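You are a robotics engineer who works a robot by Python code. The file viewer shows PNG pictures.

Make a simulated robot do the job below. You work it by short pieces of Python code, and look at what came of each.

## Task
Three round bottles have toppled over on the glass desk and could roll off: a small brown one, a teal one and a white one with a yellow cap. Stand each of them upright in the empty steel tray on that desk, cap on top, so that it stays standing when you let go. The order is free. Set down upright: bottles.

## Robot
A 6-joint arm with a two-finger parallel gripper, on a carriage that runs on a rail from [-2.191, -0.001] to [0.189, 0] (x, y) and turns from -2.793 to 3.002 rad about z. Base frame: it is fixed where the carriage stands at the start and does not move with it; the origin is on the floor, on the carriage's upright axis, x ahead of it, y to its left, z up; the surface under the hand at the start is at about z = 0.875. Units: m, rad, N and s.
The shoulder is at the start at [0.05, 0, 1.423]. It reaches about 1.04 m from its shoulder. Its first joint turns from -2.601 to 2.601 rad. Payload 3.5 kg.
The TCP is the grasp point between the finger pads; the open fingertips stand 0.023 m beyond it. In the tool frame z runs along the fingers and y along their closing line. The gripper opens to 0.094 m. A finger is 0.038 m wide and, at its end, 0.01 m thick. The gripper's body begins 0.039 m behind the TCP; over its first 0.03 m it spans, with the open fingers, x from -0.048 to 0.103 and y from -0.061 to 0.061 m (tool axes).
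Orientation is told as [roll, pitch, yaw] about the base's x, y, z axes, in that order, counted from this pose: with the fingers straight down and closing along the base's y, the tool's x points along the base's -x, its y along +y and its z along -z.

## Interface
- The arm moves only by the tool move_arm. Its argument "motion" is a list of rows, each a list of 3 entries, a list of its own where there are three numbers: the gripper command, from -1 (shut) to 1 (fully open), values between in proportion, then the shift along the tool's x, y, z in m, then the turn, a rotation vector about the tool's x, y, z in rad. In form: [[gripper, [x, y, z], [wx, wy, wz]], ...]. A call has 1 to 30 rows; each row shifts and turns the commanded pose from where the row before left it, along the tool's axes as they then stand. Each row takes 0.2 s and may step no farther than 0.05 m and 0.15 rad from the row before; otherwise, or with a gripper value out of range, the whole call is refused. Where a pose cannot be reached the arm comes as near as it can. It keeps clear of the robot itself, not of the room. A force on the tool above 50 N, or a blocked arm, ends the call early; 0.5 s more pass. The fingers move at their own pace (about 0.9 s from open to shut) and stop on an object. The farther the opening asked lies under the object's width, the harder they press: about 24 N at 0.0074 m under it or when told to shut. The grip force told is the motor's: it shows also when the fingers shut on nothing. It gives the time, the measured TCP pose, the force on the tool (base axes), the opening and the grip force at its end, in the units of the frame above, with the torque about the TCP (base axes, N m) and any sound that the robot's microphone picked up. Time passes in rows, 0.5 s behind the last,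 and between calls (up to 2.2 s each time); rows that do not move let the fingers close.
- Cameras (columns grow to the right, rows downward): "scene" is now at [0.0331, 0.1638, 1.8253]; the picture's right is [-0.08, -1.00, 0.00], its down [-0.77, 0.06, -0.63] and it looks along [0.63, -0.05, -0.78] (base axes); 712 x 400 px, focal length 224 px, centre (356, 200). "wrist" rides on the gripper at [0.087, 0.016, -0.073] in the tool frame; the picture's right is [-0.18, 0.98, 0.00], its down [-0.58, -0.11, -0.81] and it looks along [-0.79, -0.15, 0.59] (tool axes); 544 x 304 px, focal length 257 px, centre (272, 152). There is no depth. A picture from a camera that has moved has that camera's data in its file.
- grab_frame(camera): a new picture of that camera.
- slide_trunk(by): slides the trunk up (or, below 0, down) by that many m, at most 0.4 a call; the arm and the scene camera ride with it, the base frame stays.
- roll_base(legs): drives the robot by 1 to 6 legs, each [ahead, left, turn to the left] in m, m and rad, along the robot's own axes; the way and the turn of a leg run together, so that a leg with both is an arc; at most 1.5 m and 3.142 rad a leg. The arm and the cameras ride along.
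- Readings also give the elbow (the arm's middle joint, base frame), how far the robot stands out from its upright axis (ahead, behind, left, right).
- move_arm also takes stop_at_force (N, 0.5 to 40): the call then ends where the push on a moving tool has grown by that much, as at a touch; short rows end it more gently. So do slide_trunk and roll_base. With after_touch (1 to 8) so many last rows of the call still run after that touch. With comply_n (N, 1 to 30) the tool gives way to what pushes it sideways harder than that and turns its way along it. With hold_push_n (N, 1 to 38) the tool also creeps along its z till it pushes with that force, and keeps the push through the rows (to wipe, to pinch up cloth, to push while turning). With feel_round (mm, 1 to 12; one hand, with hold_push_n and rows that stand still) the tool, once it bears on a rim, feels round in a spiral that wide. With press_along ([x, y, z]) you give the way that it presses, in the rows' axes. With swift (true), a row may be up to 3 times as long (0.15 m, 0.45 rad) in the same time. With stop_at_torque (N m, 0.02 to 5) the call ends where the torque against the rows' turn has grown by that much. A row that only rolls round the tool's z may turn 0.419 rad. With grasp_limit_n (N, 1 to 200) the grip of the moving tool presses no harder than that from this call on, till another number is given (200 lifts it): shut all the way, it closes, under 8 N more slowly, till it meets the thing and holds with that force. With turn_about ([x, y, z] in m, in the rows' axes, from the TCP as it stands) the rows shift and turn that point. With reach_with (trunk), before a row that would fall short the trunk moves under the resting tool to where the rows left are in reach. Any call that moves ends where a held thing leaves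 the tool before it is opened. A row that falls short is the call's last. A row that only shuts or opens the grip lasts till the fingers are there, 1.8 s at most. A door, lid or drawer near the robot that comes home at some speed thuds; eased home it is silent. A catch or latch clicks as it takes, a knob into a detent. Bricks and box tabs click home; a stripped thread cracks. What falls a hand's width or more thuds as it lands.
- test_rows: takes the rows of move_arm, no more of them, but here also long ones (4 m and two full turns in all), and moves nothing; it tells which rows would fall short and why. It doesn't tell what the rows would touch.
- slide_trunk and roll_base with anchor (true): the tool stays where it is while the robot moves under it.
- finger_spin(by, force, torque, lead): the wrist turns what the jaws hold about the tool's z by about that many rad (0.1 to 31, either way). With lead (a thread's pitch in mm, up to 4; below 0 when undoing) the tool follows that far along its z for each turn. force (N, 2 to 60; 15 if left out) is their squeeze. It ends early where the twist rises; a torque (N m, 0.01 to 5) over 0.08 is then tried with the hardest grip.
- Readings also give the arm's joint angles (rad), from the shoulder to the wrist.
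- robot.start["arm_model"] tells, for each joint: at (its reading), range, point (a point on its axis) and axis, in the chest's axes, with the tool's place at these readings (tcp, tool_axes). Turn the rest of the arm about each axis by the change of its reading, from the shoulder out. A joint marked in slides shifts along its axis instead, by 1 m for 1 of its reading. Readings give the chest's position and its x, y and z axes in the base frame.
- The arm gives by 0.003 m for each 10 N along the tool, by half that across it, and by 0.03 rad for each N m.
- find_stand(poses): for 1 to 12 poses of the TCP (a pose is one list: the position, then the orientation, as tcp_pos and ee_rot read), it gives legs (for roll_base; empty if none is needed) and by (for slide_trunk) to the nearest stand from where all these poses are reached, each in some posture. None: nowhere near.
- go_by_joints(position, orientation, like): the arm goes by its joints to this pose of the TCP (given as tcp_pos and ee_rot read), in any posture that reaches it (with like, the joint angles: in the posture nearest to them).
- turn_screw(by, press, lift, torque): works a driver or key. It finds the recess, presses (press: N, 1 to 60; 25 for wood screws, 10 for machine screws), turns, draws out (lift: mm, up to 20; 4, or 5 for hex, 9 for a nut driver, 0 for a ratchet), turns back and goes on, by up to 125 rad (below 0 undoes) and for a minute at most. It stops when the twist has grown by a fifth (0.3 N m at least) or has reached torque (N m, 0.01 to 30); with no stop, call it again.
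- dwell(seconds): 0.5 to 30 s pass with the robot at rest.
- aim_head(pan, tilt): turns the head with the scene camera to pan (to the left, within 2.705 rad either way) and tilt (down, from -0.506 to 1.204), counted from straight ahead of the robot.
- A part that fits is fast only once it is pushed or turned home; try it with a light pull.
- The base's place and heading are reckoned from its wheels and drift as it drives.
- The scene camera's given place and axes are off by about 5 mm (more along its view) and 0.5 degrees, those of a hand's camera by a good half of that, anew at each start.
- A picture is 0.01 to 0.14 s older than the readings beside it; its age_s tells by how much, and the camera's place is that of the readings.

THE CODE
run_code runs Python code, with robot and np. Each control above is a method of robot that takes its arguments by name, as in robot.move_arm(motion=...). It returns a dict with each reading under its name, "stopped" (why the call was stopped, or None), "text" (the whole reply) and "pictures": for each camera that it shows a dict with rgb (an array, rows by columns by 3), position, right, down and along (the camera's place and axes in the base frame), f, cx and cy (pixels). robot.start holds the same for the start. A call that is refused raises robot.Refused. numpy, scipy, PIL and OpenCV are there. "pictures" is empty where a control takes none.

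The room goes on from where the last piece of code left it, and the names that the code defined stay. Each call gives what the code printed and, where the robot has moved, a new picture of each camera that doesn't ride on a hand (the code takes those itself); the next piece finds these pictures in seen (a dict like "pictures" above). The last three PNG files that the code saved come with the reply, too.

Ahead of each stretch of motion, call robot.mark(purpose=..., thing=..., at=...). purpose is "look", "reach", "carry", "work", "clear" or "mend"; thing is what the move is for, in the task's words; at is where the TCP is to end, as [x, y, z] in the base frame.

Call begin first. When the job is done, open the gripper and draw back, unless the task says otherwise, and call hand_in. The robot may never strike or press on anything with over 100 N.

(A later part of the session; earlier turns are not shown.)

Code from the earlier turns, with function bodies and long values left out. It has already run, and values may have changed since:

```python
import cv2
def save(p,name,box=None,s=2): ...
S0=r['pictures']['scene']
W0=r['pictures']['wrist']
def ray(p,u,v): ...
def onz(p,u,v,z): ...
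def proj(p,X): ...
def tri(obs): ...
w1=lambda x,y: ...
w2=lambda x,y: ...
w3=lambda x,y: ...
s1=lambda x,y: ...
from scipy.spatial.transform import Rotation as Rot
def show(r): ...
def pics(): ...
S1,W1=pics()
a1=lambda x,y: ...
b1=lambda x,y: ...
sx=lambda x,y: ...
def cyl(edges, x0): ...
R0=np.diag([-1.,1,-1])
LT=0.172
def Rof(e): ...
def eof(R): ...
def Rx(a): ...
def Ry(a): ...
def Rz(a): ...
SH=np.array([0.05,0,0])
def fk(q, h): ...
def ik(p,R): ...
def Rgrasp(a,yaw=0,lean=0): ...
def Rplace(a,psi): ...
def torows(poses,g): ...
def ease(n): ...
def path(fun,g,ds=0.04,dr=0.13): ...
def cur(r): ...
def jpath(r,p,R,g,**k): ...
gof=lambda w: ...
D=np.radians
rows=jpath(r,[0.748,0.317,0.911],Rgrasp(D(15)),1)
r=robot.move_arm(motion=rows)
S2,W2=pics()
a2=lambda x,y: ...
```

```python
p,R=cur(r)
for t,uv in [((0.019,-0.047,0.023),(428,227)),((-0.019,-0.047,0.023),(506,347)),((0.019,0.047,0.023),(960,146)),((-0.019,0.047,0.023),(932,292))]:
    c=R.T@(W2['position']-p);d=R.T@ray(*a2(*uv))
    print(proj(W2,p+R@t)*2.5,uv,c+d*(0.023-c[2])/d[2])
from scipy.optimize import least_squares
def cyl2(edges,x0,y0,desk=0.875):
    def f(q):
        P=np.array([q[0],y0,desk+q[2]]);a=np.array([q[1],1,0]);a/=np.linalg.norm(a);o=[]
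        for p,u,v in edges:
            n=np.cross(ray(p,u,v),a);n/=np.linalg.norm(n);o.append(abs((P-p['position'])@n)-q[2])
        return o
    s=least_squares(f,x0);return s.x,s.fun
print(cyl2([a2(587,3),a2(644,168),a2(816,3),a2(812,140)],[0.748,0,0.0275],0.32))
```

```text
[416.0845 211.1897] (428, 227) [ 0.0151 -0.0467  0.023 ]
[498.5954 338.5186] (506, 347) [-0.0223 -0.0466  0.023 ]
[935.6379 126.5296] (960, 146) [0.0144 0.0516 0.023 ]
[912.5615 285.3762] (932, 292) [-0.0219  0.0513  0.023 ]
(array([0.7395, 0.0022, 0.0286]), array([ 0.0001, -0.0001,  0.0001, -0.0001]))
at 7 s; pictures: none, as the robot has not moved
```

```python
Rc=R.T@np.stack([W2['right'],W2['down'],W2['along']],1)
def corr(P,e):
    C=np.stack([P['right'],P['down'],P['along']],1);T=C@Rc.T
    C2=T@Rot.from_rotvec(e[3:6]).as_matrix()@Rc
    Q=dict(P);Q.update(position=P['position']+T@e[:3],right=C2[:,0],down=C2[:,1],along=C2[:,2]);return Q
edges=[w2(290,157),w2(300,398),w2(795,65),w2(800,318),a1(825,335),a1(930,323),a1(835,456),a1(970,444),a2(587,3),a2(644,168),a2(816,3),a2(812,140)]
ptsets=[[w2(114,308),a1(729,406)],[w2(195,295),a1(773,400)],[a2(355,162),w3(1140,135)]]
p2,R2=p.copy(),R.copy()
def f(x):
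    e=x[:6];o=list(e[:3]/0.003)+list(e[3:]/0.005)
    P=np.array([x[6],0.32,x[7]]);a=np.array([x[8],1,0])
    for c,u,v in edges:
        c=corr(c,e);n=np.cross(ray(c,u,v),a);n/=np.linalg.norm(n);o.append((abs((P-c['position'])@n)-x[9])/0.0008)
    for s in ptsets:
        s=[(corr(c,e),u,v) for c,u,v in s];X,_=tri(s)
        for c,u,v in s:o+=list((proj(c,X)-(u,v))/1.0)
    c=corr(W2,e)
    for t,uv in [((0.0185,-1),(428,227)),((-0.0185,-1),(506,347)),((0.0185,1),(960,146)),((-0.0185,1),(932,292))]:
        o+=list((proj(c,p2+R2@[t[0],t[1]*x[10],x[11]])-np.array(uv)/2.5)/1.5)
    o+=[(x[10]-0.0475)/0.001,(x[11]-0.0225)/0.001]
    return o
s=least_squares(f,[0]*6+[0.745,0.903,0,0.028,0.047,0.023],x_scale=0.003);print(s.x,s.fun);E=s.x[:6]
```

```text
[ 0.0028 -0.0024 -0.0001  0.0014  0.0036 -0.0003  0.7423  0.9036  0.0008
  0.0279  0.0486  0.0225] [ 0.9254 -0.7999 -0.0341  0.2818  0.7173 -0.0599 -1.0471 -0.143  -0.8599
  0.0023  0.2784  0.2099 -0.4603 -0.5335  0.5232  0.3678  1.0169  0.6452
 -0.4728  0.01    0.6539 -0.0195 -0.3807  0.0304  0.5199 -0.0382  1.0039
 -0.9291  0.0289  0.5849  0.385   0.0751  0.0689  0.0901 -0.2896 -0.5109
 -0.0621  0.6185  1.0641 -0.0387]
at 7 s; pictures: none, as the robot has not moved
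```

```python
r=robot.slide_trunk(by=-0.095); show(r)
if r['stopped'] is None and np.linalg.norm(r['wrist_force'])<4:
    p,R=cur(r); d=(R.T@np.array([0.7425-p[0],0,0])/2).tolist()
    Z=[0,0,0]
    r=robot.move_arm(motion=[[0.7,d,Z],[0.35,d,Z],[-1,Z,Z]]); show(r)
rg=r
S3,W3=pics()
save(S3,'s.png',(250,70,430,190),7); save(W3,'w.png',None,2.5)
```

```text
{'stopped': None, 'time_s': 8.2, 'tcp_pos': [0.7477, 0.3178, 0.9125], 'ee_rot': [0.0, -0.261, 1.573], 'wrist_force': [-0.1, -0.2, 0.5], 'torque': [-0.02, 0.0, 0.05], 'opening': 0.094, 'gripper_force': 0.1, 'joint angles': [-0.372, 0.0, 0.175, 0.175, 0.246, -1.478, -1.211], 'chest position': [-0.0006, 0.0002, 1.0785]}
{'stopped': None, 'time_s': 9.6, 'tcp_pos': [0.741, 0.317, 0.9117], 'ee_rot': [0.0, -0.261, 1.573], 'wrist_force': [0.0, -0.4, 0.9], 'torque': [0.0, 0.0, 0.0], 'opening': 0.055, 'gripper_force': 23.5, 'joint angles': [-0.375, 0.0, 0.173, 0.173, 0.244, -1.477, -1.208], 'chest position': [-0.0007, 0.0002, 1.0786]}
{"joints allow a turn about the tool's z of": [4.189, -1.745]}
at 10 s; pictures: scene, s.png, w.png
```

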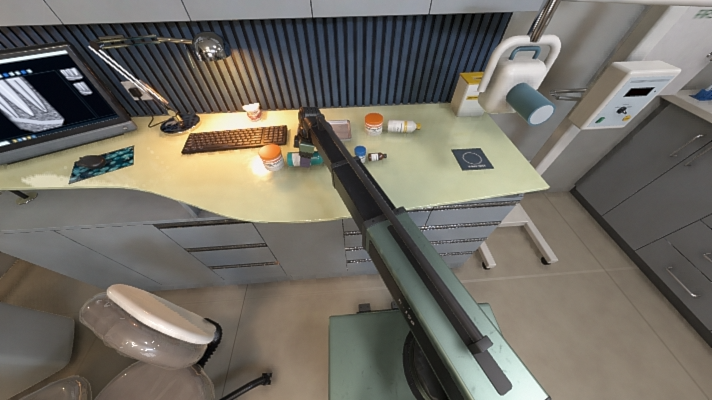

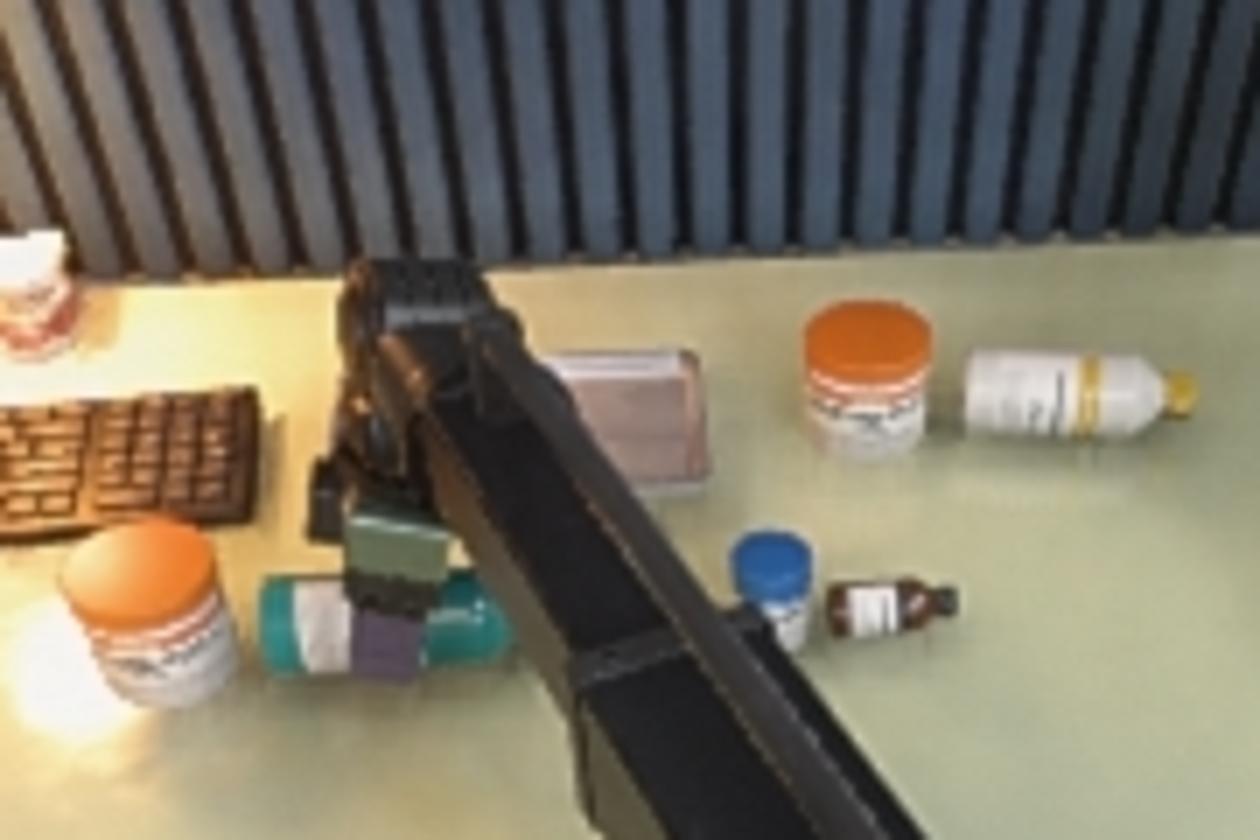

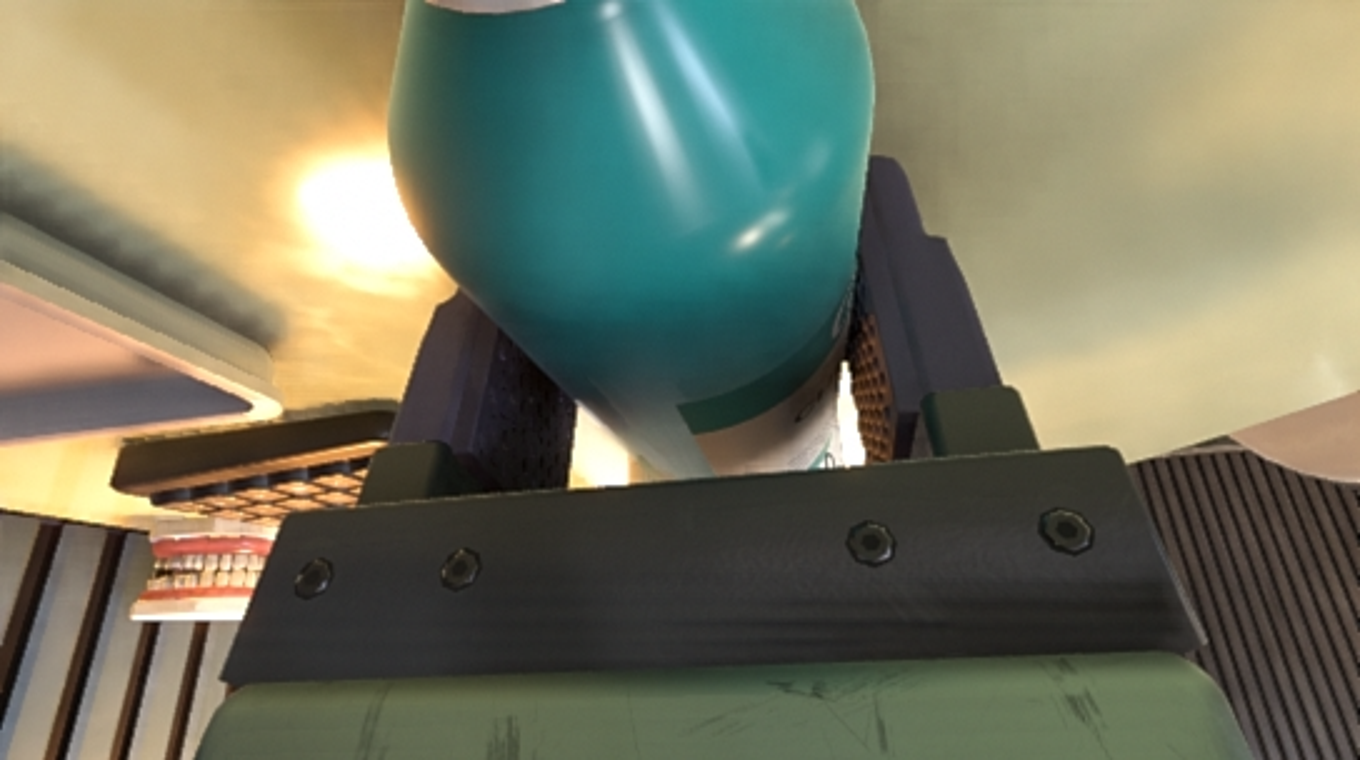

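```python
cw=lambda t:(corr(t[0],E),t[1],t[2])
a3=lambda x,y:(W3,x/2.5,y/2.5)
print(tri([cw(a2(355,162)),cw(w3(1140,135)),cw(a3(295,412))]))
for q in [w3(110,270),w3(1140,135),w3(1075,570),w3(235,668)]: print('rim',onz(*cw(q),0.893))
for q in [w3(275,603),w3(1035,515)]: print('floor',onz(*cw(q),0.878))
def bottle_pts(bot,ax,L,rad,Lb,rc):
    ax=np.array(ax,float);ax/=np.linalg.norm(ax);u=np.cross(ax,[0.3,0.1,1]);u/=np.linalg.norm(u);v=np.cross(ax,u)
    t=np.linspace(0,2*np.pi,24,endpoint=False)[:,None]
    return np.vstack([np.array(bot)+ax*l+rr*(np.cos(t)*u+np.sin(t)*v) for l,rr in [(0,rad),(Lb/2,rad),(Lb,rad),(L,rc)]])
def hold(rg,bot,ax,*a):
    p,R=cur(rg); return dict(pts=(bottle_pts(bot,ax,*a)-p)@R,bot=R.T@(np.array(bot)-p),ax=R.T@np.array(ax,float))
H=hold(rg,[0.742,0.394,0.9036],[0,-1,0],0.167,0.028,0.122,0.014);print(H['bot'],H['ax'])
def sweep(r,lift,pt,Rt,H):
    qa,h=ik(*cur(r)); qb,hb=ik(pt,Rt); print(qb,hb,h+lift)
    for s in np.linspace(0,1,11):
        p,R=fk(qa+(qb-qa)*s,h+lift);P=p+H['pts']@R.T;print(round(s,1),p,'low',P[P[:,2].argmin()],'ymax %.3f ymin %.3f xmax %.3f zmax %.3f'%(P[:,1].max(),P[:,1].min(),P[:,0].max(),P[:,2].max()),'cam',p+R@[0.103,0.016,-0.07])
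Rt=Rplace(0.261,D(-5)); pt=np.array([0.96,0.322,0.878])-Rt@H['bot']
sweep(rg,0.08,pt,Rt,H)
robot.mark(purpose='carry',thing='teal bottle',at=pt.tolist())
r=robot.slide_trunk(by=0.08); show(r)
S4,W4=pics()
save(S4,'s.png',(250,80,430,200),7); save(W4,'w.png',None,2.5)
```

```text
(array([0.8773, 0.3786, 0.8877]), [array([0.5, 0.1]), array([-0.5,  1.2]), array([ 2.8, -1.4])])
rim [0.8662 0.1329 0.893 ]
rim [0.8696 0.3777 0.893 ]
rim [1.0263 0.3761 0.893 ]
rim [1.027  0.1313 0.893 ]
floor [1.0168 0.1455 0.878 ]
floor [1.0179 0.3672 0.878 ]
[-0.0723 -0.0012  0.0277] [ 0.9661  0.0022 -0.258 ]
[ 0.4281  0.8093 -1.0742 -0.5724 -1.9982] 0.9993816612309547 1.1578747752820493
0.0 [0.741  0.317  0.9917] low [0.7412 0.394  0.9556] ymax 0.394 ymin 0.227 xmax 0.770 zmax 1.012 cam [0.7253 0.1994 1.0328]
0.1 [0.7681 0.308  0.9899] low [0.7692 0.3813 0.9467] ymax 0.387 ymin 0.216 xmax 0.801 zmax 1.014 cam [0.7533 0.1937 1.0396]
0.2 [0.795  0.2994 0.9924] low [0.7901 0.3669 0.9413] ymax 0.380 ymin 0.207 xmax 0.831 zmax 1.022 cam [0.7812 0.1896 1.0517]
0.3 [0.8212 0.2921 0.9991] low [0.8182 0.353  0.9401] ymax 0.372 ymin 0.202 xmax 0.860 zmax 1.036 cam [0.8079 0.1884 1.0687]
0.4 [0.8463 0.2867 1.0096] low [0.8389 0.3379 0.9428] ymax 0.365 ymin 0.200 xmax 0.888 zmax 1.059 cam [0.8328 0.191  1.0897]
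0.5 [0.8697 0.284  1.0234] low [0.8662 0.3253 0.9498] ymax 0.359 ymin 0.204 xmax 0.913 zmax 1.084 cam [0.855  0.1982 1.1139]
0.6 [0.8912 0.2844 1.0398] low [0.8858 0.3124 0.9608] ymax 0.354 ymin 0.213 xmax 0.935 zmax 1.111 cam [0.8739 0.2105 1.1398]
0.7 [0.9103 0.2883 1.0579] low [0.9113 0.3038 0.9753] ymax 0.350 ymin 0.229 xmax 0.954 zmax 1.138 cam [0.889  0.2281 1.1659]
0.8 [0.9269 0.2959 1.0768] low [0.9353 0.2986 0.9933] ymax 0.348 ymin 0.250 xmax 0.969 zmax 1.164 cam [0.9    0.2508 1.1909]
0.9 [0.9408 0.307  1.0957] low [0.9508 0.2941 1.0139] ymax 0.348 ymin 0.271 xmax 0.980 zmax 1.186 cam [0.9068 0.2781 1.213 ]
1.0 [0.9518 0.3215 1.1135] low [0.9567 0.2942 1.0364] ymax 0.350 ymin 0.294 xmax 0.988 zmax 1.204 cam [0.9095 0.3092 1.2311]
{'stopped': None, 'time_s': 11.1, 'tcp_pos': [0.743, 0.3177, 0.9929], 'ee_rot': [0.0, -0.261, 1.575], 'wrist_force': [-0.8, 0.0, -2.5], 'torque': [0.03, 0.01, -0.01], 'opening': 0.055, 'gripper_force': 23.6, 'joint angles': [-0.375, 0.0, 0.173, 0.173, 0.244, -1.477, -1.208], 'chest position': [-0.0, 0.0004, 1.1599]}
at 11 s; pictures: scene, s.png, w.png
```

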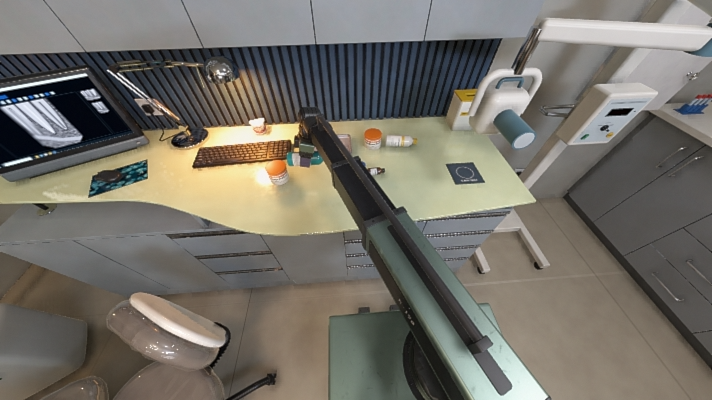

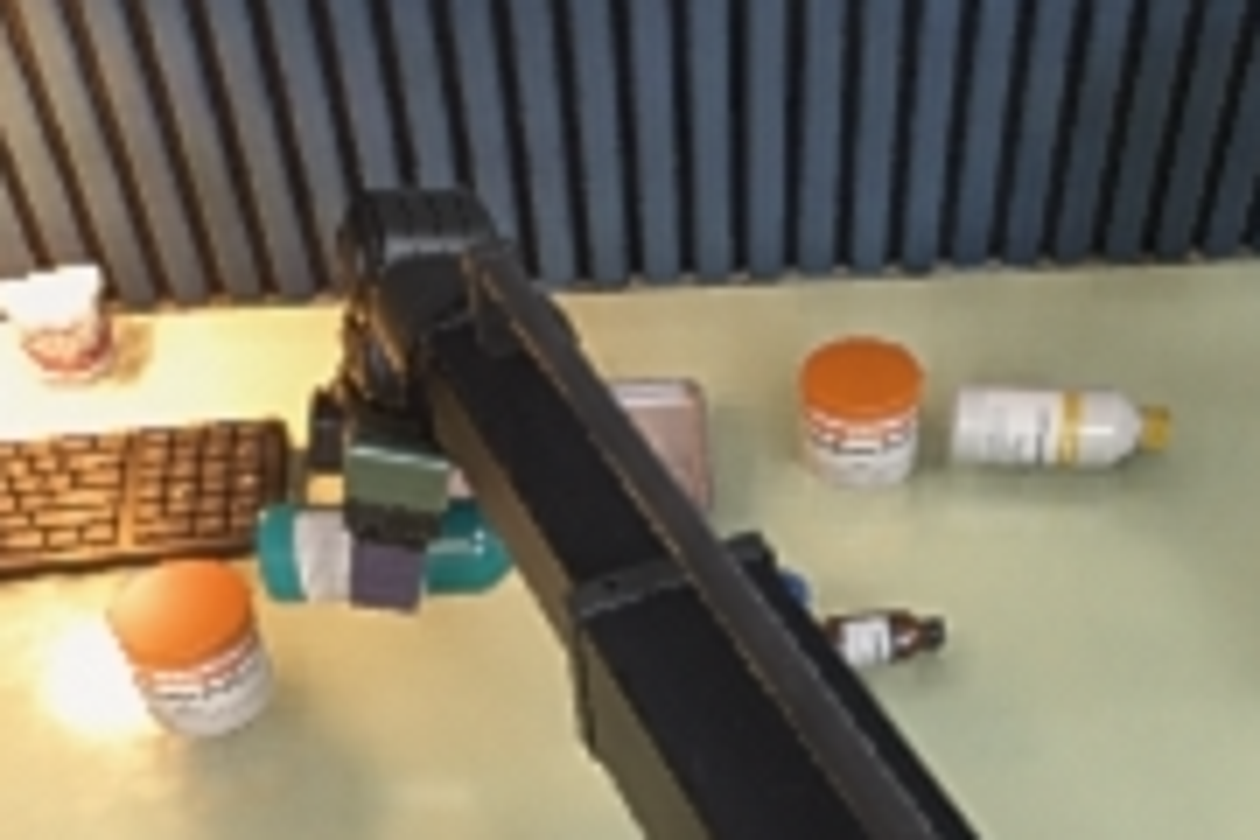

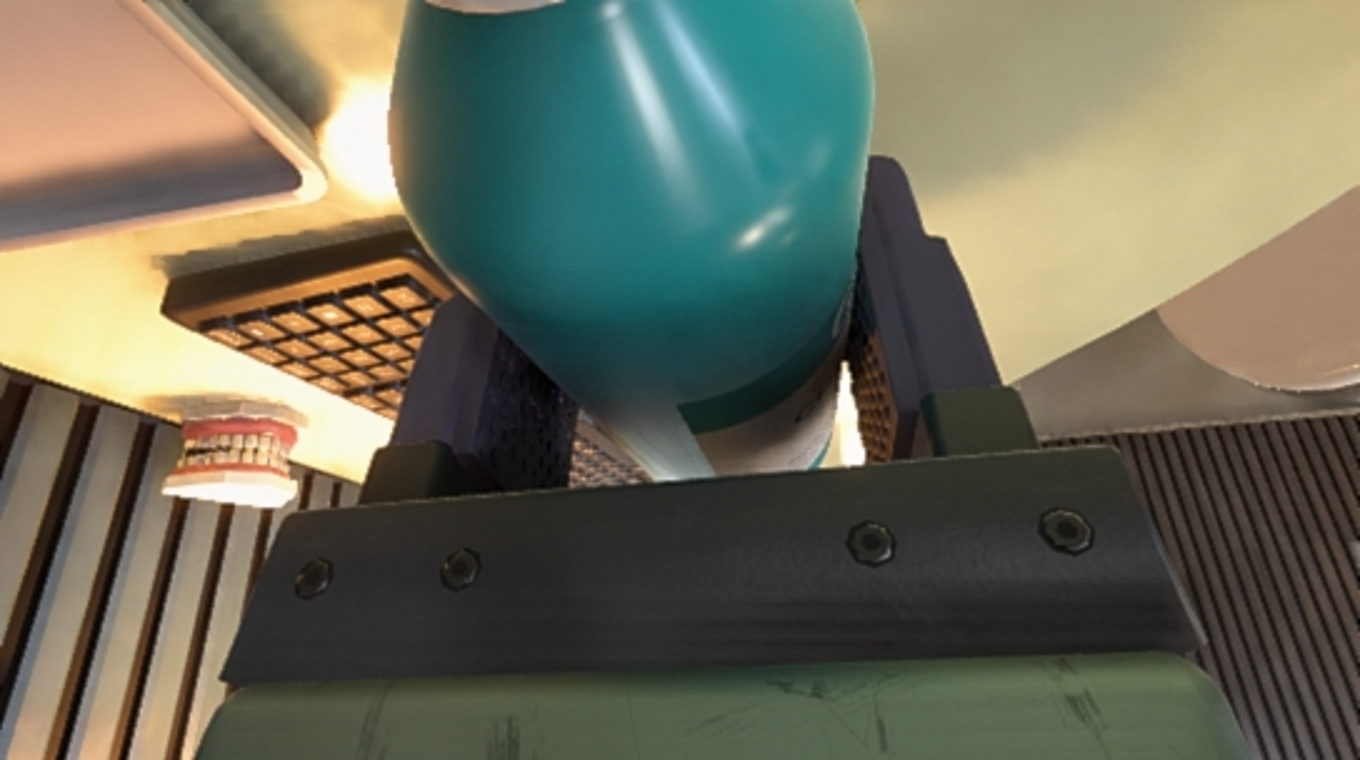

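```python
rows=jpath(r,pt,Rt,-1);t=robot.test_rows(motion=rows)['text'];print(len(rows),t)
if 'every row' in t:
    r=robot.move_arm(motion=rows);show(r)
    S5,W5=pics()
    p,R=cur(r);print('axis',R@H['ax'],'bottom',p+R@H['bot'])
    if r['stopped'] is None and r['opening']>0.05:
        r=robot.slide_trunk(by=float(0.895-(p+R@H['bot'])[2]));show(r)
        p,R=cur(r);print('axis',R@H['ax'],'bottom',p+R@H['bot'])
    S6,W6=pics()
    save(S6,'s.png',(250,50,430,170),7); save(W5,'w0.png',None,2);save(W6,'w.png',None,2.5)
```

```text
20 every row is in reach
{'stopped': None, 'time_s': 15.4, 'tcp_pos': [0.952, 0.3217, 1.1133], 'ee_rot': [-0.003, 1.304, 3.043], 'wrist_force': [0.0, 0.1, -3.5], 'torque': [-0.05, 0.02, 0.02], 'opening': 0.055, 'gripper_force': 24.2, 'joint angles': [-0.428, 0.0, 0.204, 0.204, -1.073, -0.579, -1.995], 'chest position': [-0.0, 0.0004, 1.1594]}
{"joints allow a turn about the tool's z of": [4.887, -0.873]}
axis [ 0.0055 -0.0035  1.    ] bottom [0.9597 0.3222 1.0363]
{'stopped': None, 'time_s': 17.5, 'tcp_pos': [0.9521, 0.3198, 0.972], 'ee_rot': [-0.01, 1.312, 3.04], 'wrist_force': [0.1, 0.1, -2.9], 'torque': [-0.04, 0.02, -0.01], 'opening': 0.055, 'gripper_force': 23.5, 'joint angles': [-0.429, 0.0, 0.204, 0.204, -1.084, -0.578, -1.986], 'chest position': [0.0004, -0.001, 1.018]}
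axis [-0.0026 -0.0045  1.    ] bottom [0.9605 0.3204 0.895 ]
at 18 s; pictures: scene, s.png, w0.png, w.png
```

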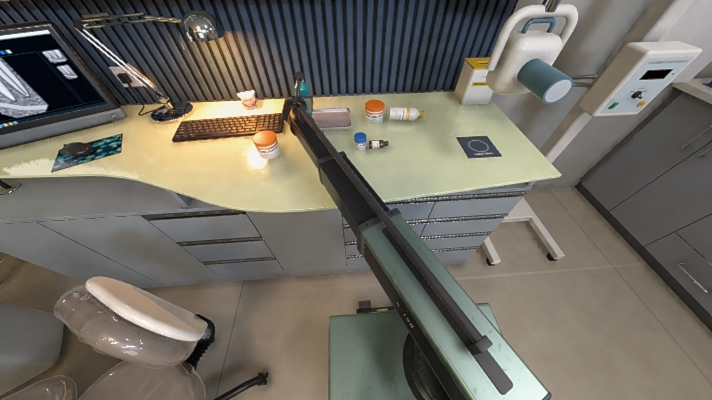

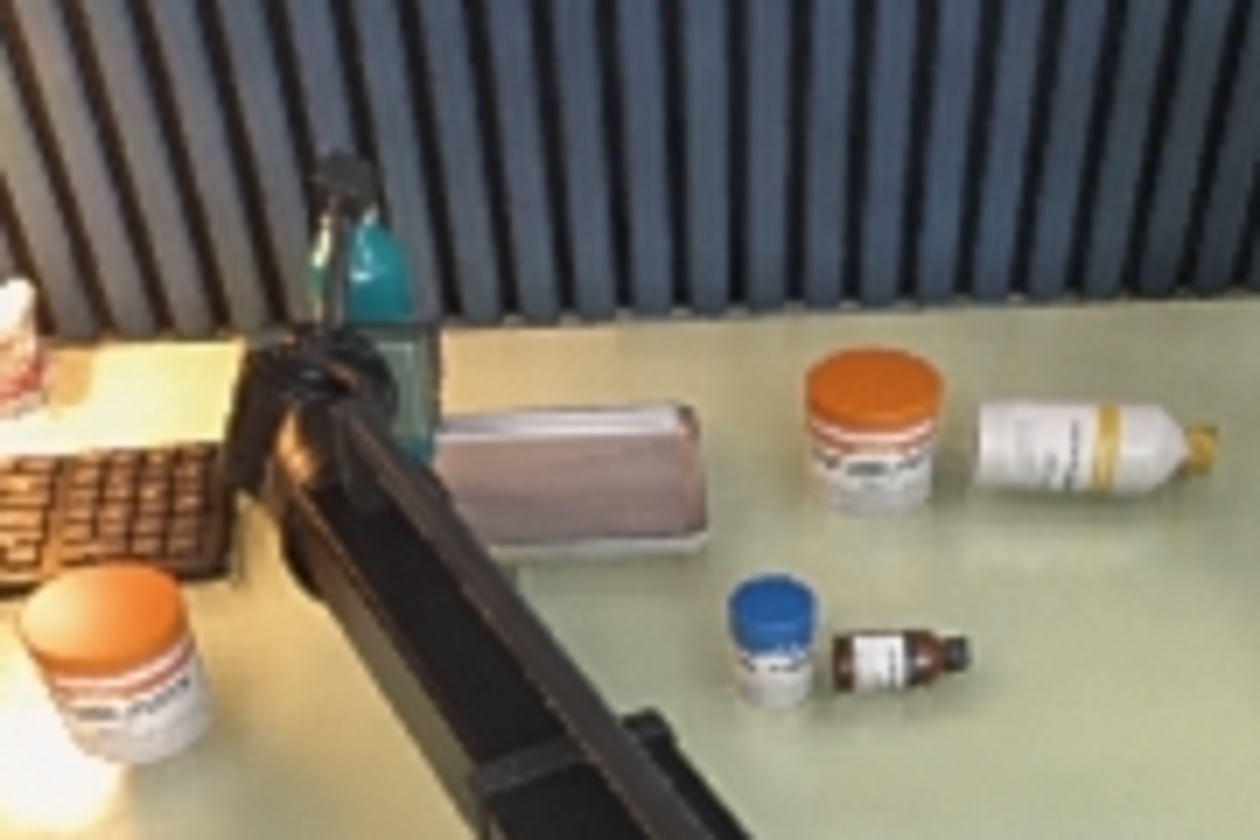

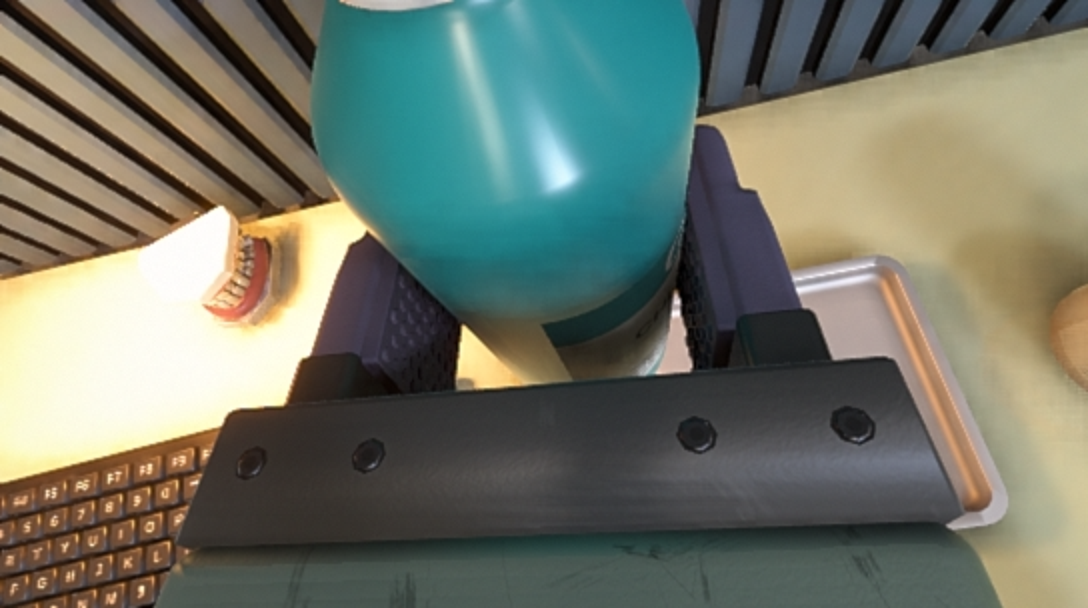

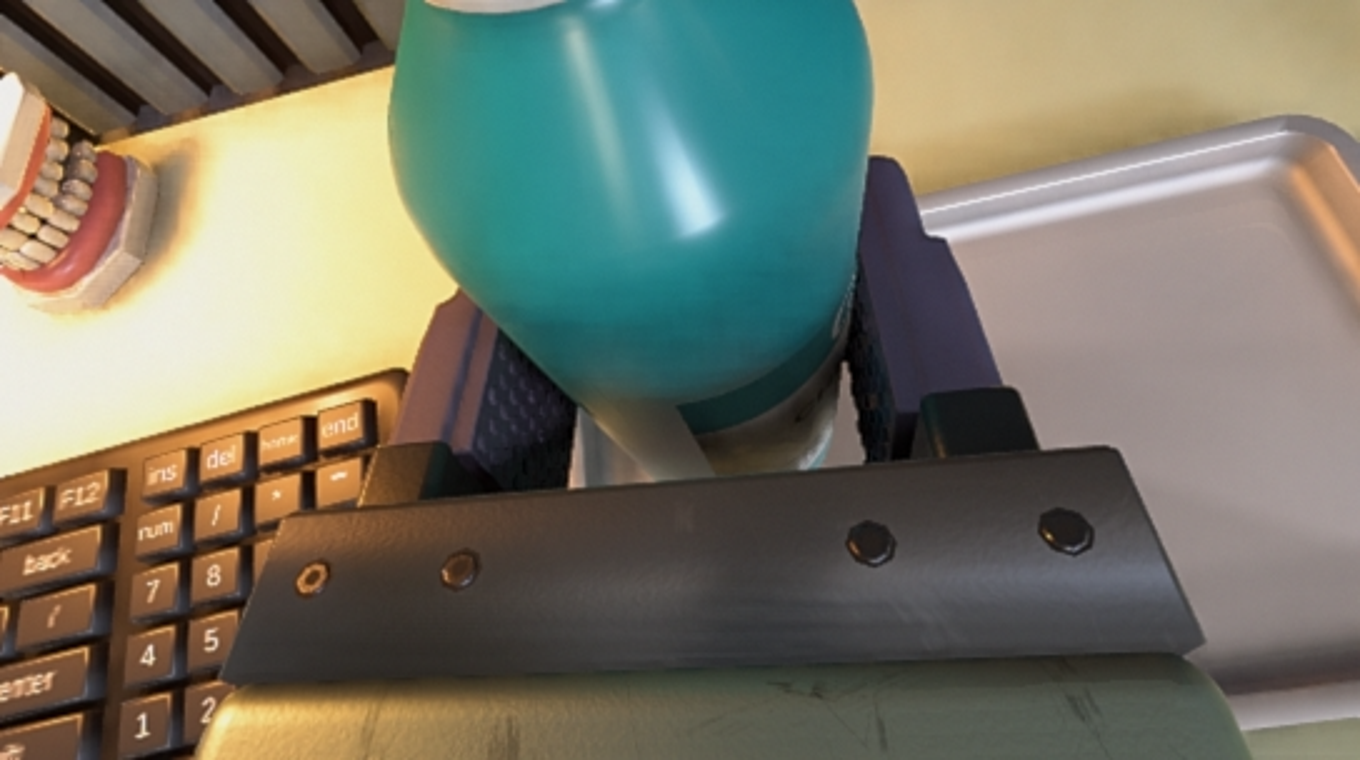

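```python
r=robot.slide_trunk(by=-0.022,stop_at_force=2.5);show(r)
p,R=cur(r);print('axis',R@H['ax'],'bottom',p+R@H['bot'])
S7,W7=pics()
def avg(cam,n=6):
    L=[robot.grab_frame(camera=cam)['pictures'][cam] for _ in range(n)]
    P=dict(L[0]);P['rgb']=np.mean([l['rgb'] for l in L],0).astype(np.uint8);return P
S7=avg('scene')
save(S7,'s.png',(320,85,440,155),12);save(W7,'w.png',None,2.5)
```

```text
{'stopped': None, 'time_s': 19.4, 'tcp_pos': [0.952, 0.3204, 0.949], 'ee_rot': [-0.005, 1.309, 3.038], 'wrist_force': [-0.2, -0.9, -4.0], 'torque': [-0.01, 0.02, 0.02], 'opening': 0.055, 'gripper_force': 23.9, 'joint angles': [-0.428, 0.0, 0.204, 0.204, -1.077, -0.579, -1.991], 'chest position': [0.0003, -0.0002, 0.9953]}
axis [ 0.0004 -0.0036  1.    ] bottom [0.9601 0.3209 0.872 ]
at 19 s; pictures: scene, s.png, w.png
```

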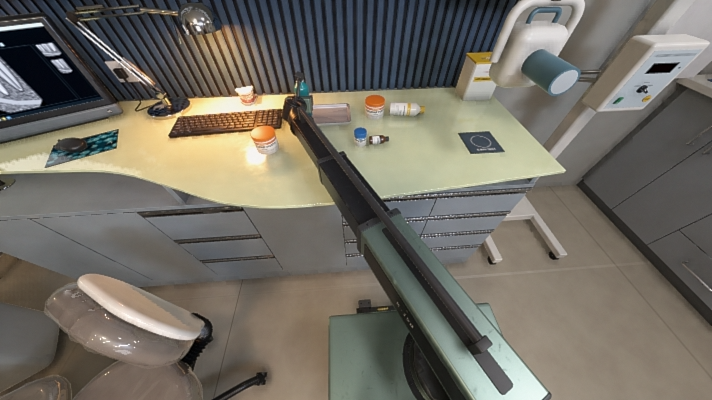

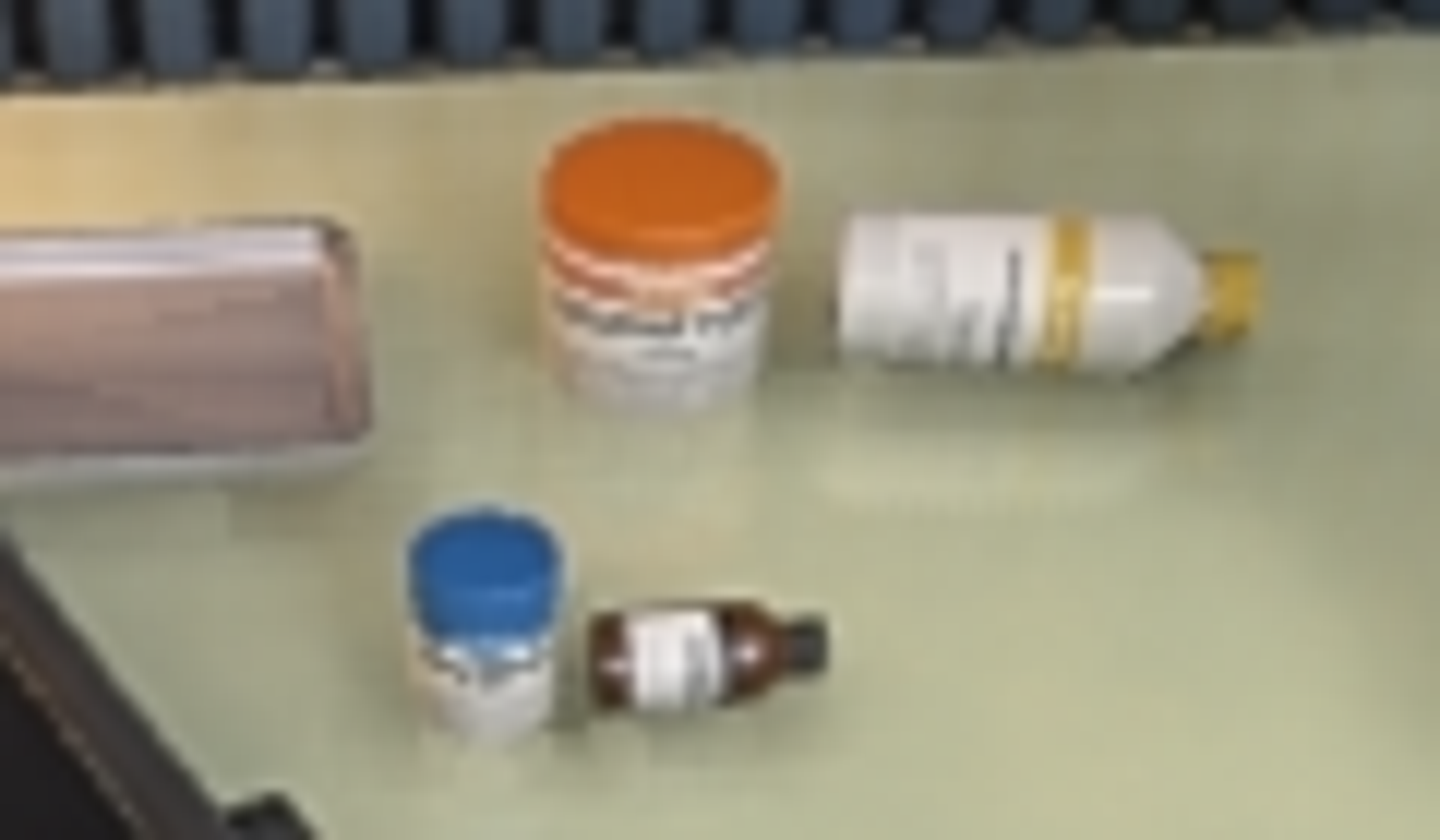

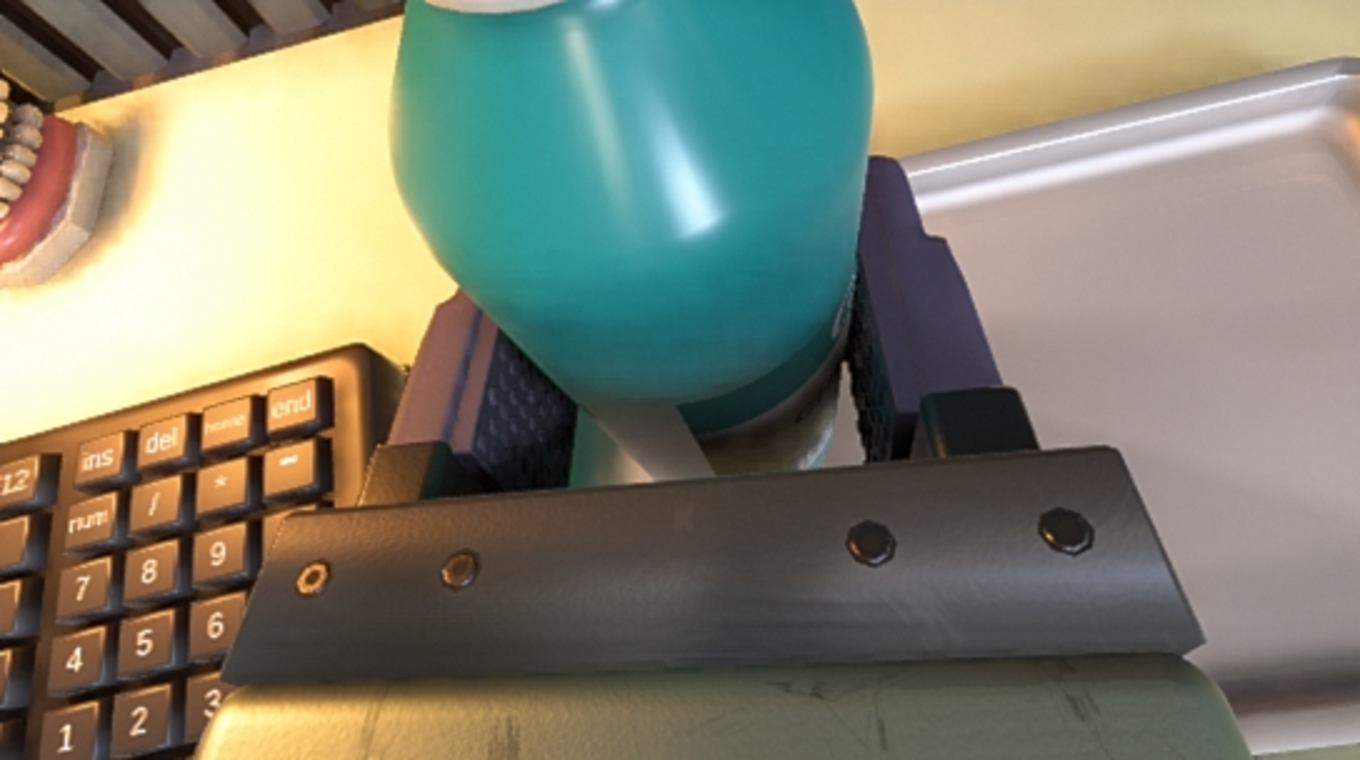

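```python
r=robot.slide_trunk(by=-0.012,stop_at_force=2.5);show(r)
p,R=cur(r);print('axis',R@H['ax'],'bottom',p+R@H['bot'])
S8,W8=pics();save(W8,'w.png',None,2.5)
```

```text
{'stopped': 'the force on the tool changed by as much as was asked; the commanded pose is now the measured one', 'time_s': 20.3, 'tcp_pos': [0.9519, 0.3204, 0.9488], 'ee_rot': [-0.007, 1.31, 3.038], 'wrist_force': [0.0, 0.2, -3.5], 'torque': [0.02, 0.03, -0.01], 'opening': 0.055, 'gripper_force': 24.1, 'joint angles': [-0.428, 0.0, 0.204, 0.204, -1.08, -0.579, -1.988], 'chest position': [0.0002, -0.0002, 0.9948]}
axis [-0.0006 -0.004   1.    ] bottom [0.9601 0.3209 0.8718]
at 20 s; pictures: scene, w.png
```

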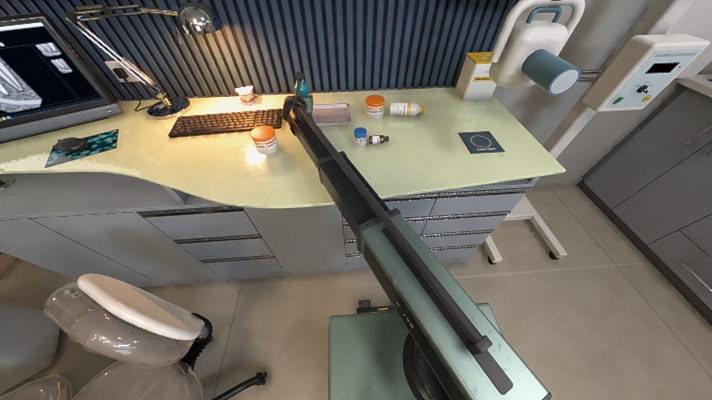

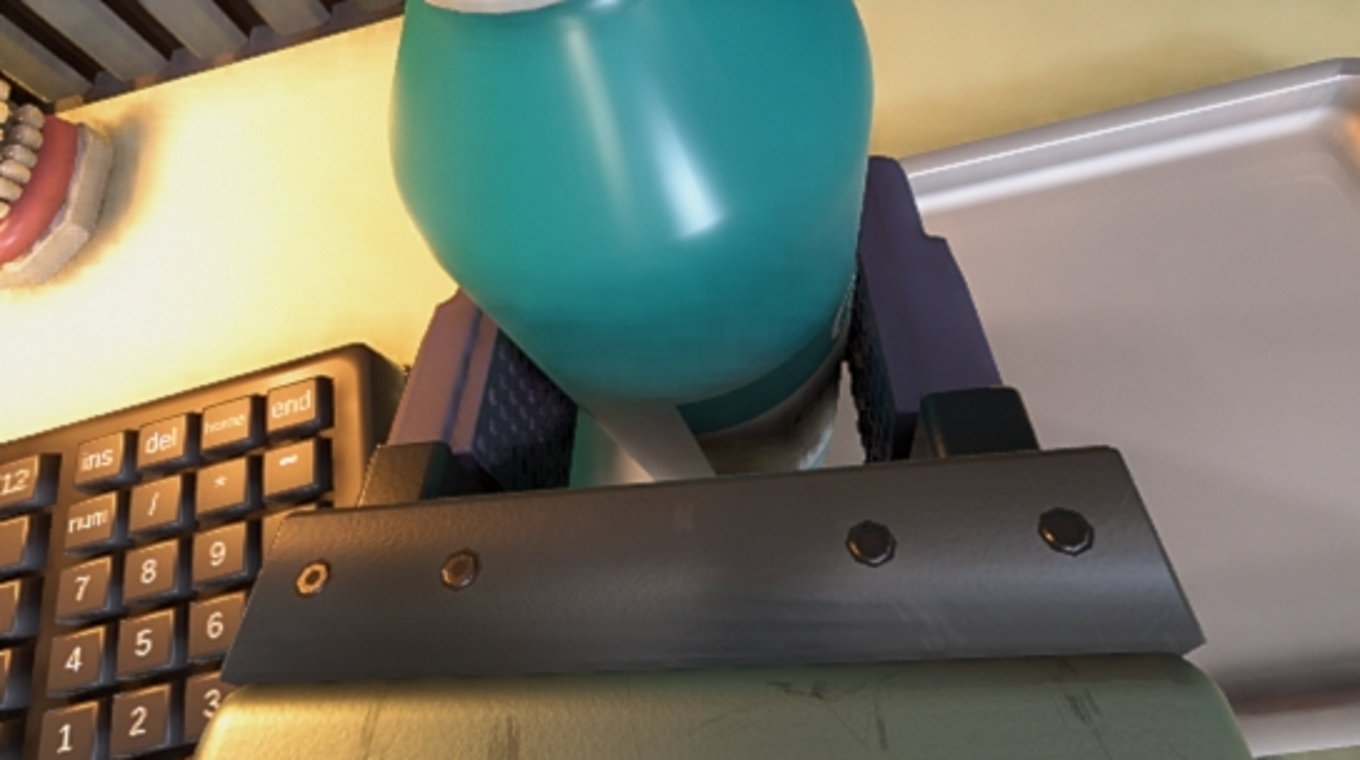

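```python
print('bottom edge',onz(*cw(a2(728,220)),0.9305), onz(*cw(w2(833,170)),0.925),onz(*cw(w2(806,66)),0.917),onz(*cw(w2(800,318)),0.917),'cap',onz(*cw(w2(114,308)),0.9036))
a5=lambda x,y:(W5,x/2,y/2);a6=lambda x,y:(W6,x/2.5,y/2.5);a7=lambda x,y:(W7,x/2.5,y/2.5);a4=lambda x,y:(W4,x/2.5,y/2.5)
def line_y(ed):
    def f(q):
        o=[]
        for c,u,v in ed:
            n=np.cross(ray(c,u,v),[q[2],1,0]);n/=np.linalg.norm(n);o.append((np.array([q[0],0.25,q[1]])-c['position'])@n)
        return o
    s=least_squares(f,[1,0.89,0]);return s.x,s.fun
print('far rim',line_y([cw(t) for t in [a5(795,271),a5(870,256),a6(925,196),a6(1270,118),a7(905,156),a7(1320,61),w3(300,661),w3(1030,576)]]))
print('kbd corner',tri([cw(a6(400,370)),cw(a7(362,345)),cw(a2(180,285)),cw(a4(162,308))]))
# bottle slip in hand
for A,B in ((W3,W6),(W6,W7),(W7,W8)):
    g=lambda P:cv2.Sobel(P['rgb'][150:185,262:325].astype(np.float32)[...,0],cv2.CV_32F,0,1)
    print(cv2.phaseCorrelate(g(A),g(B)))
b7=lambda x,y:(S7,320+x/12,85+y/12)
for n,q,z,ref in [('brown cap',b7(830,645),0.891,w1(128,338)),('brown bot',b7(590,664),0.891,w1(425,275)),('tray FR',b7(355,213),0.891,w3(235,668)),('tray NR',b7(378,445),0.891,w3(110,270)),('jarC',b7(660,175),0.944,w1(530,1000)),('blue',b7(485,552),0.937,w1(552,370))]:
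    print(n,onz(*q,z),onz(*cw(ref),z),onz(*cw(ref),z)-onz(*q,z))
print('white',onz(*b7(843,285),0.9),onz(*b7(1256,297),0.9),cyl2([b7(860,211),b7(1140,215),b7(860,362),b7(1120,375)],[0.92,0,0.025],-0.1))
print('brown',cyl2([b7(610,611),b7(750,601),b7(610,714),b7(740,706)],[0.73,0,0.016],0.03),cyl2([cw(t) for t in [w1(215,250),w1(250,383),w1(395,207),w1(430,345)]],[0.74,0,0.016],0.03))
```

```text
bottom edge [0.7439 0.3867 0.9305] [0.7256 0.3896 0.925 ] [0.7053 0.3827 0.917 ] [0.7669 0.3909 0.917 ] cap [0.7418 0.2262 0.9036]
far rim (array([ 1.0249,  0.8954, -0.0009]), array([ 0.0007,  0.0006, -0.0007, -0.0007, -0.0008, -0.0003,  0.0005,
        0.0007]))
kbd corner (array([1.0081, 0.4338, 0.8876]), [array([ 0.1, -0.1]), array([ 0.6, -0.4]), array([ 0. , -0.9]), array([0.6, 1.2])])
((-0.013529365628777157, -0.14069087024971694), 0.5661822582284609)
((-0.04939468913394762, 0.06007845245486365), 0.9591839330063926)
((0.05139516527475507, -0.08393320934243675), 0.9999954042335352)
brown cap [ 0.7265 -0.0165  0.891 ] [ 0.7444 -0.0075  0.891 ] [0.0179 0.009  0.    ]
brown bot [0.7228 0.0594 0.891 ] [0.7415 0.0695 0.891 ] [0.0187 0.0101 0.    ]
tray FR [1.0057 0.1148 0.891 ] [1.0294 0.1308 0.891 ] [0.0238 0.016  0.    ]
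tray NR [0.8494 0.1167 0.891 ] [0.868  0.1324 0.891 ] [0.0186 0.0157 0.    ]
jarC [0.9214 0.0144 0.944 ] [0.9448 0.0268 0.944 ] [0.0234 0.0124 0.    ]
blue [0.7165 0.0934 0.937 ] [0.7417 0.1066 0.937 ] [0.0252 0.0132 0.    ]
white [ 0.9237 -0.0546  0.9   ] [ 0.9039 -0.1991  0.9   ] (array([0.915 , 0.143 , 0.0256]), array([-0.0008,  0.0008, -0.0007,  0.0007]))
brown (array([ 0.7242, -0.0286,  0.0156]), array([-0.0001,  0.0001, -0.0001,  0.0001])) (array([ 0.7437, -0.0491,  0.0152]), array([-0.0001, -0.0001,  0.0001,  0.0001]))
at 20 s; pictures: none, as the robot has not moved
```

```python
def box(x,y,z,n=6):
    return np.stack(np.meshgrid(np.linspace(*x,n),np.linspace(*y,n),np.linspace(*z,n)),-1).reshape(-1,3)
def grip(w):
    return np.vstack([box((-.019,.019),(w/2,w/2+.011),(-.039,.023)),box((-.019,.019),(-w/2-.011,-w/2),(-.039,.023)),box((-.019,.019),(w/2,w/2+.015),(-.039,.003)),box((-.019,.019),(-w/2-.015,-w/2),(-.039,.003)),box((-.048,.03),(-.061,.061),(-.11,-.039),9),box((.03,.103),(-.005,.037),(-.095,-.05)),box((-.05,.05),(-.05,.05),(-.22,-.11),8)])
OBS={'jarA':(0.744,0.452,0.042,0.946),'jarC':(0.945,0.027,0.042,0.946),'blue':(0.741,0.106,0.024,0.94),'teal':(0.96,0.321,0.028,1.042)}
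def clear(poses,pts):
    out={}
    for p,R in poses:
        P=p+pts@R.T
        for n,(x,y,rad,top) in OBS.items():
            a=np.hypot(P[:,0]-x,P[:,1]-y)-rad;b=P[:,2]-top
            d=np.where((a>0)&(b>0),np.hypot(a,b),np.maximum(a,b)).min();out[n]=min(out.get(n,9),round(float(d),3))
        out['desk']=min(out.get('desk',9),round(float(P[:,2].min()-0.8757),3))
        m=(P[:,0]>0.862)&(P[:,0]<1.03)&(P[:,1]>0.128)&(P[:,1]<0.382)
        if m.any(): out['rim']=min(out.get('rim',9),round(float(P[m,2].min()-0.896),3))
    return out
def jposes(p0,Ra,p1,Rb,lift=0):
    qa,h=ik(p0,Ra);qb,_=ik(p1,Rb);return [fk(qa+(qb-qa)*s,h+lift) for s in np.linspace(0,1,40)]
p,R=cur(r)
print('up',clear([(p+[0,0,d],R) for d in np.linspace(0,.17,20)],grip(0.08)))
Rw=Rgrasp(D(15),D(-7.4),D(5)); pw=np.array([0.934,-0.114,0.9125]);print(ik(pw,Rw))
print('swing',clear(jposes(p,R,pw,Rw,0.165),grip(0.08)),'grasp',clear([(pw,Rw)],grip(0.08)))
robot.mark(purpose='clear',thing='teal bottle',at=(p+[0,0,0.165]).tolist())
r=robot.move_arm(motion=[[gof(0.08),Z,Z]]);show(r)
S9,W9=pics();save(W9,'w0.png',None,2)
if r['opening']>0.075:
    r=robot.slide_trunk(by=0.165);show(r)
S10,W10=pics();save(W10,'w.png',None,2);save(S10,'s.png',(250,70,430,190),7)
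```

```text
up {'jarA': 0.021, 'jarC': 0.196, 'blue': 0.16, 'teal': 0.008, 'desk': 0.037, 'rim': 0.016}
(array([-0.179 ,  0.8779,  0.2665, -1.4995, -1.6417]), np.float64(1.078007032146638))
swing {'jarA': 0.164, 'jarC': 0.012, 'blue': 0.149, 'teal': 0.026, 'desk': 0.08, 'rim': 0.125} grasp {'jarA': 0.496, 'jarC': 0.065, 'blue': 0.197, 'teal': 0.37, 'desk': 0.005}
{'stopped': None, 'time_s': 21.1, 'tcp_pos': [0.9515, 0.3203, 0.9489], 'ee_rot': [-0.007, 1.309, 3.038], 'wrist_force': [0.7, 0.4, -0.3], 'torque': [0.03, -0.01, 0.01], 'opening': 0.0799, 'gripper_force': 0.0, 'joint angles': [-0.428, 0.0, 0.204, 0.204, -1.077, -0.579, -1.991], 'chest position': [0.0, -0.0003, 0.9949]}
{'mean force': [0.04, -0.11, -1.51], "joints allow a turn about the tool's z of": [4.887, -0.873]}
{'stopped': None, 'time_s': 23.4, 'tcp_pos': [0.9523, 0.32, 1.1157], 'ee_rot': [-0.007, 1.309, 3.038], 'wrist_force': [0.1, 0.0, -0.7], 'torque': [0.01, -0.02, 0.0], 'opening': 0.0799, 'gripper_force': 0.1, 'joint angles': [-0.428, 0.0, 0.204, 0.204, -1.079, -0.579, -1.99], 'chest position': [-0.0001, 0.0002, 1.1601]}
at 23 s; pictures: scene, w0.png, w.png, s.png
```

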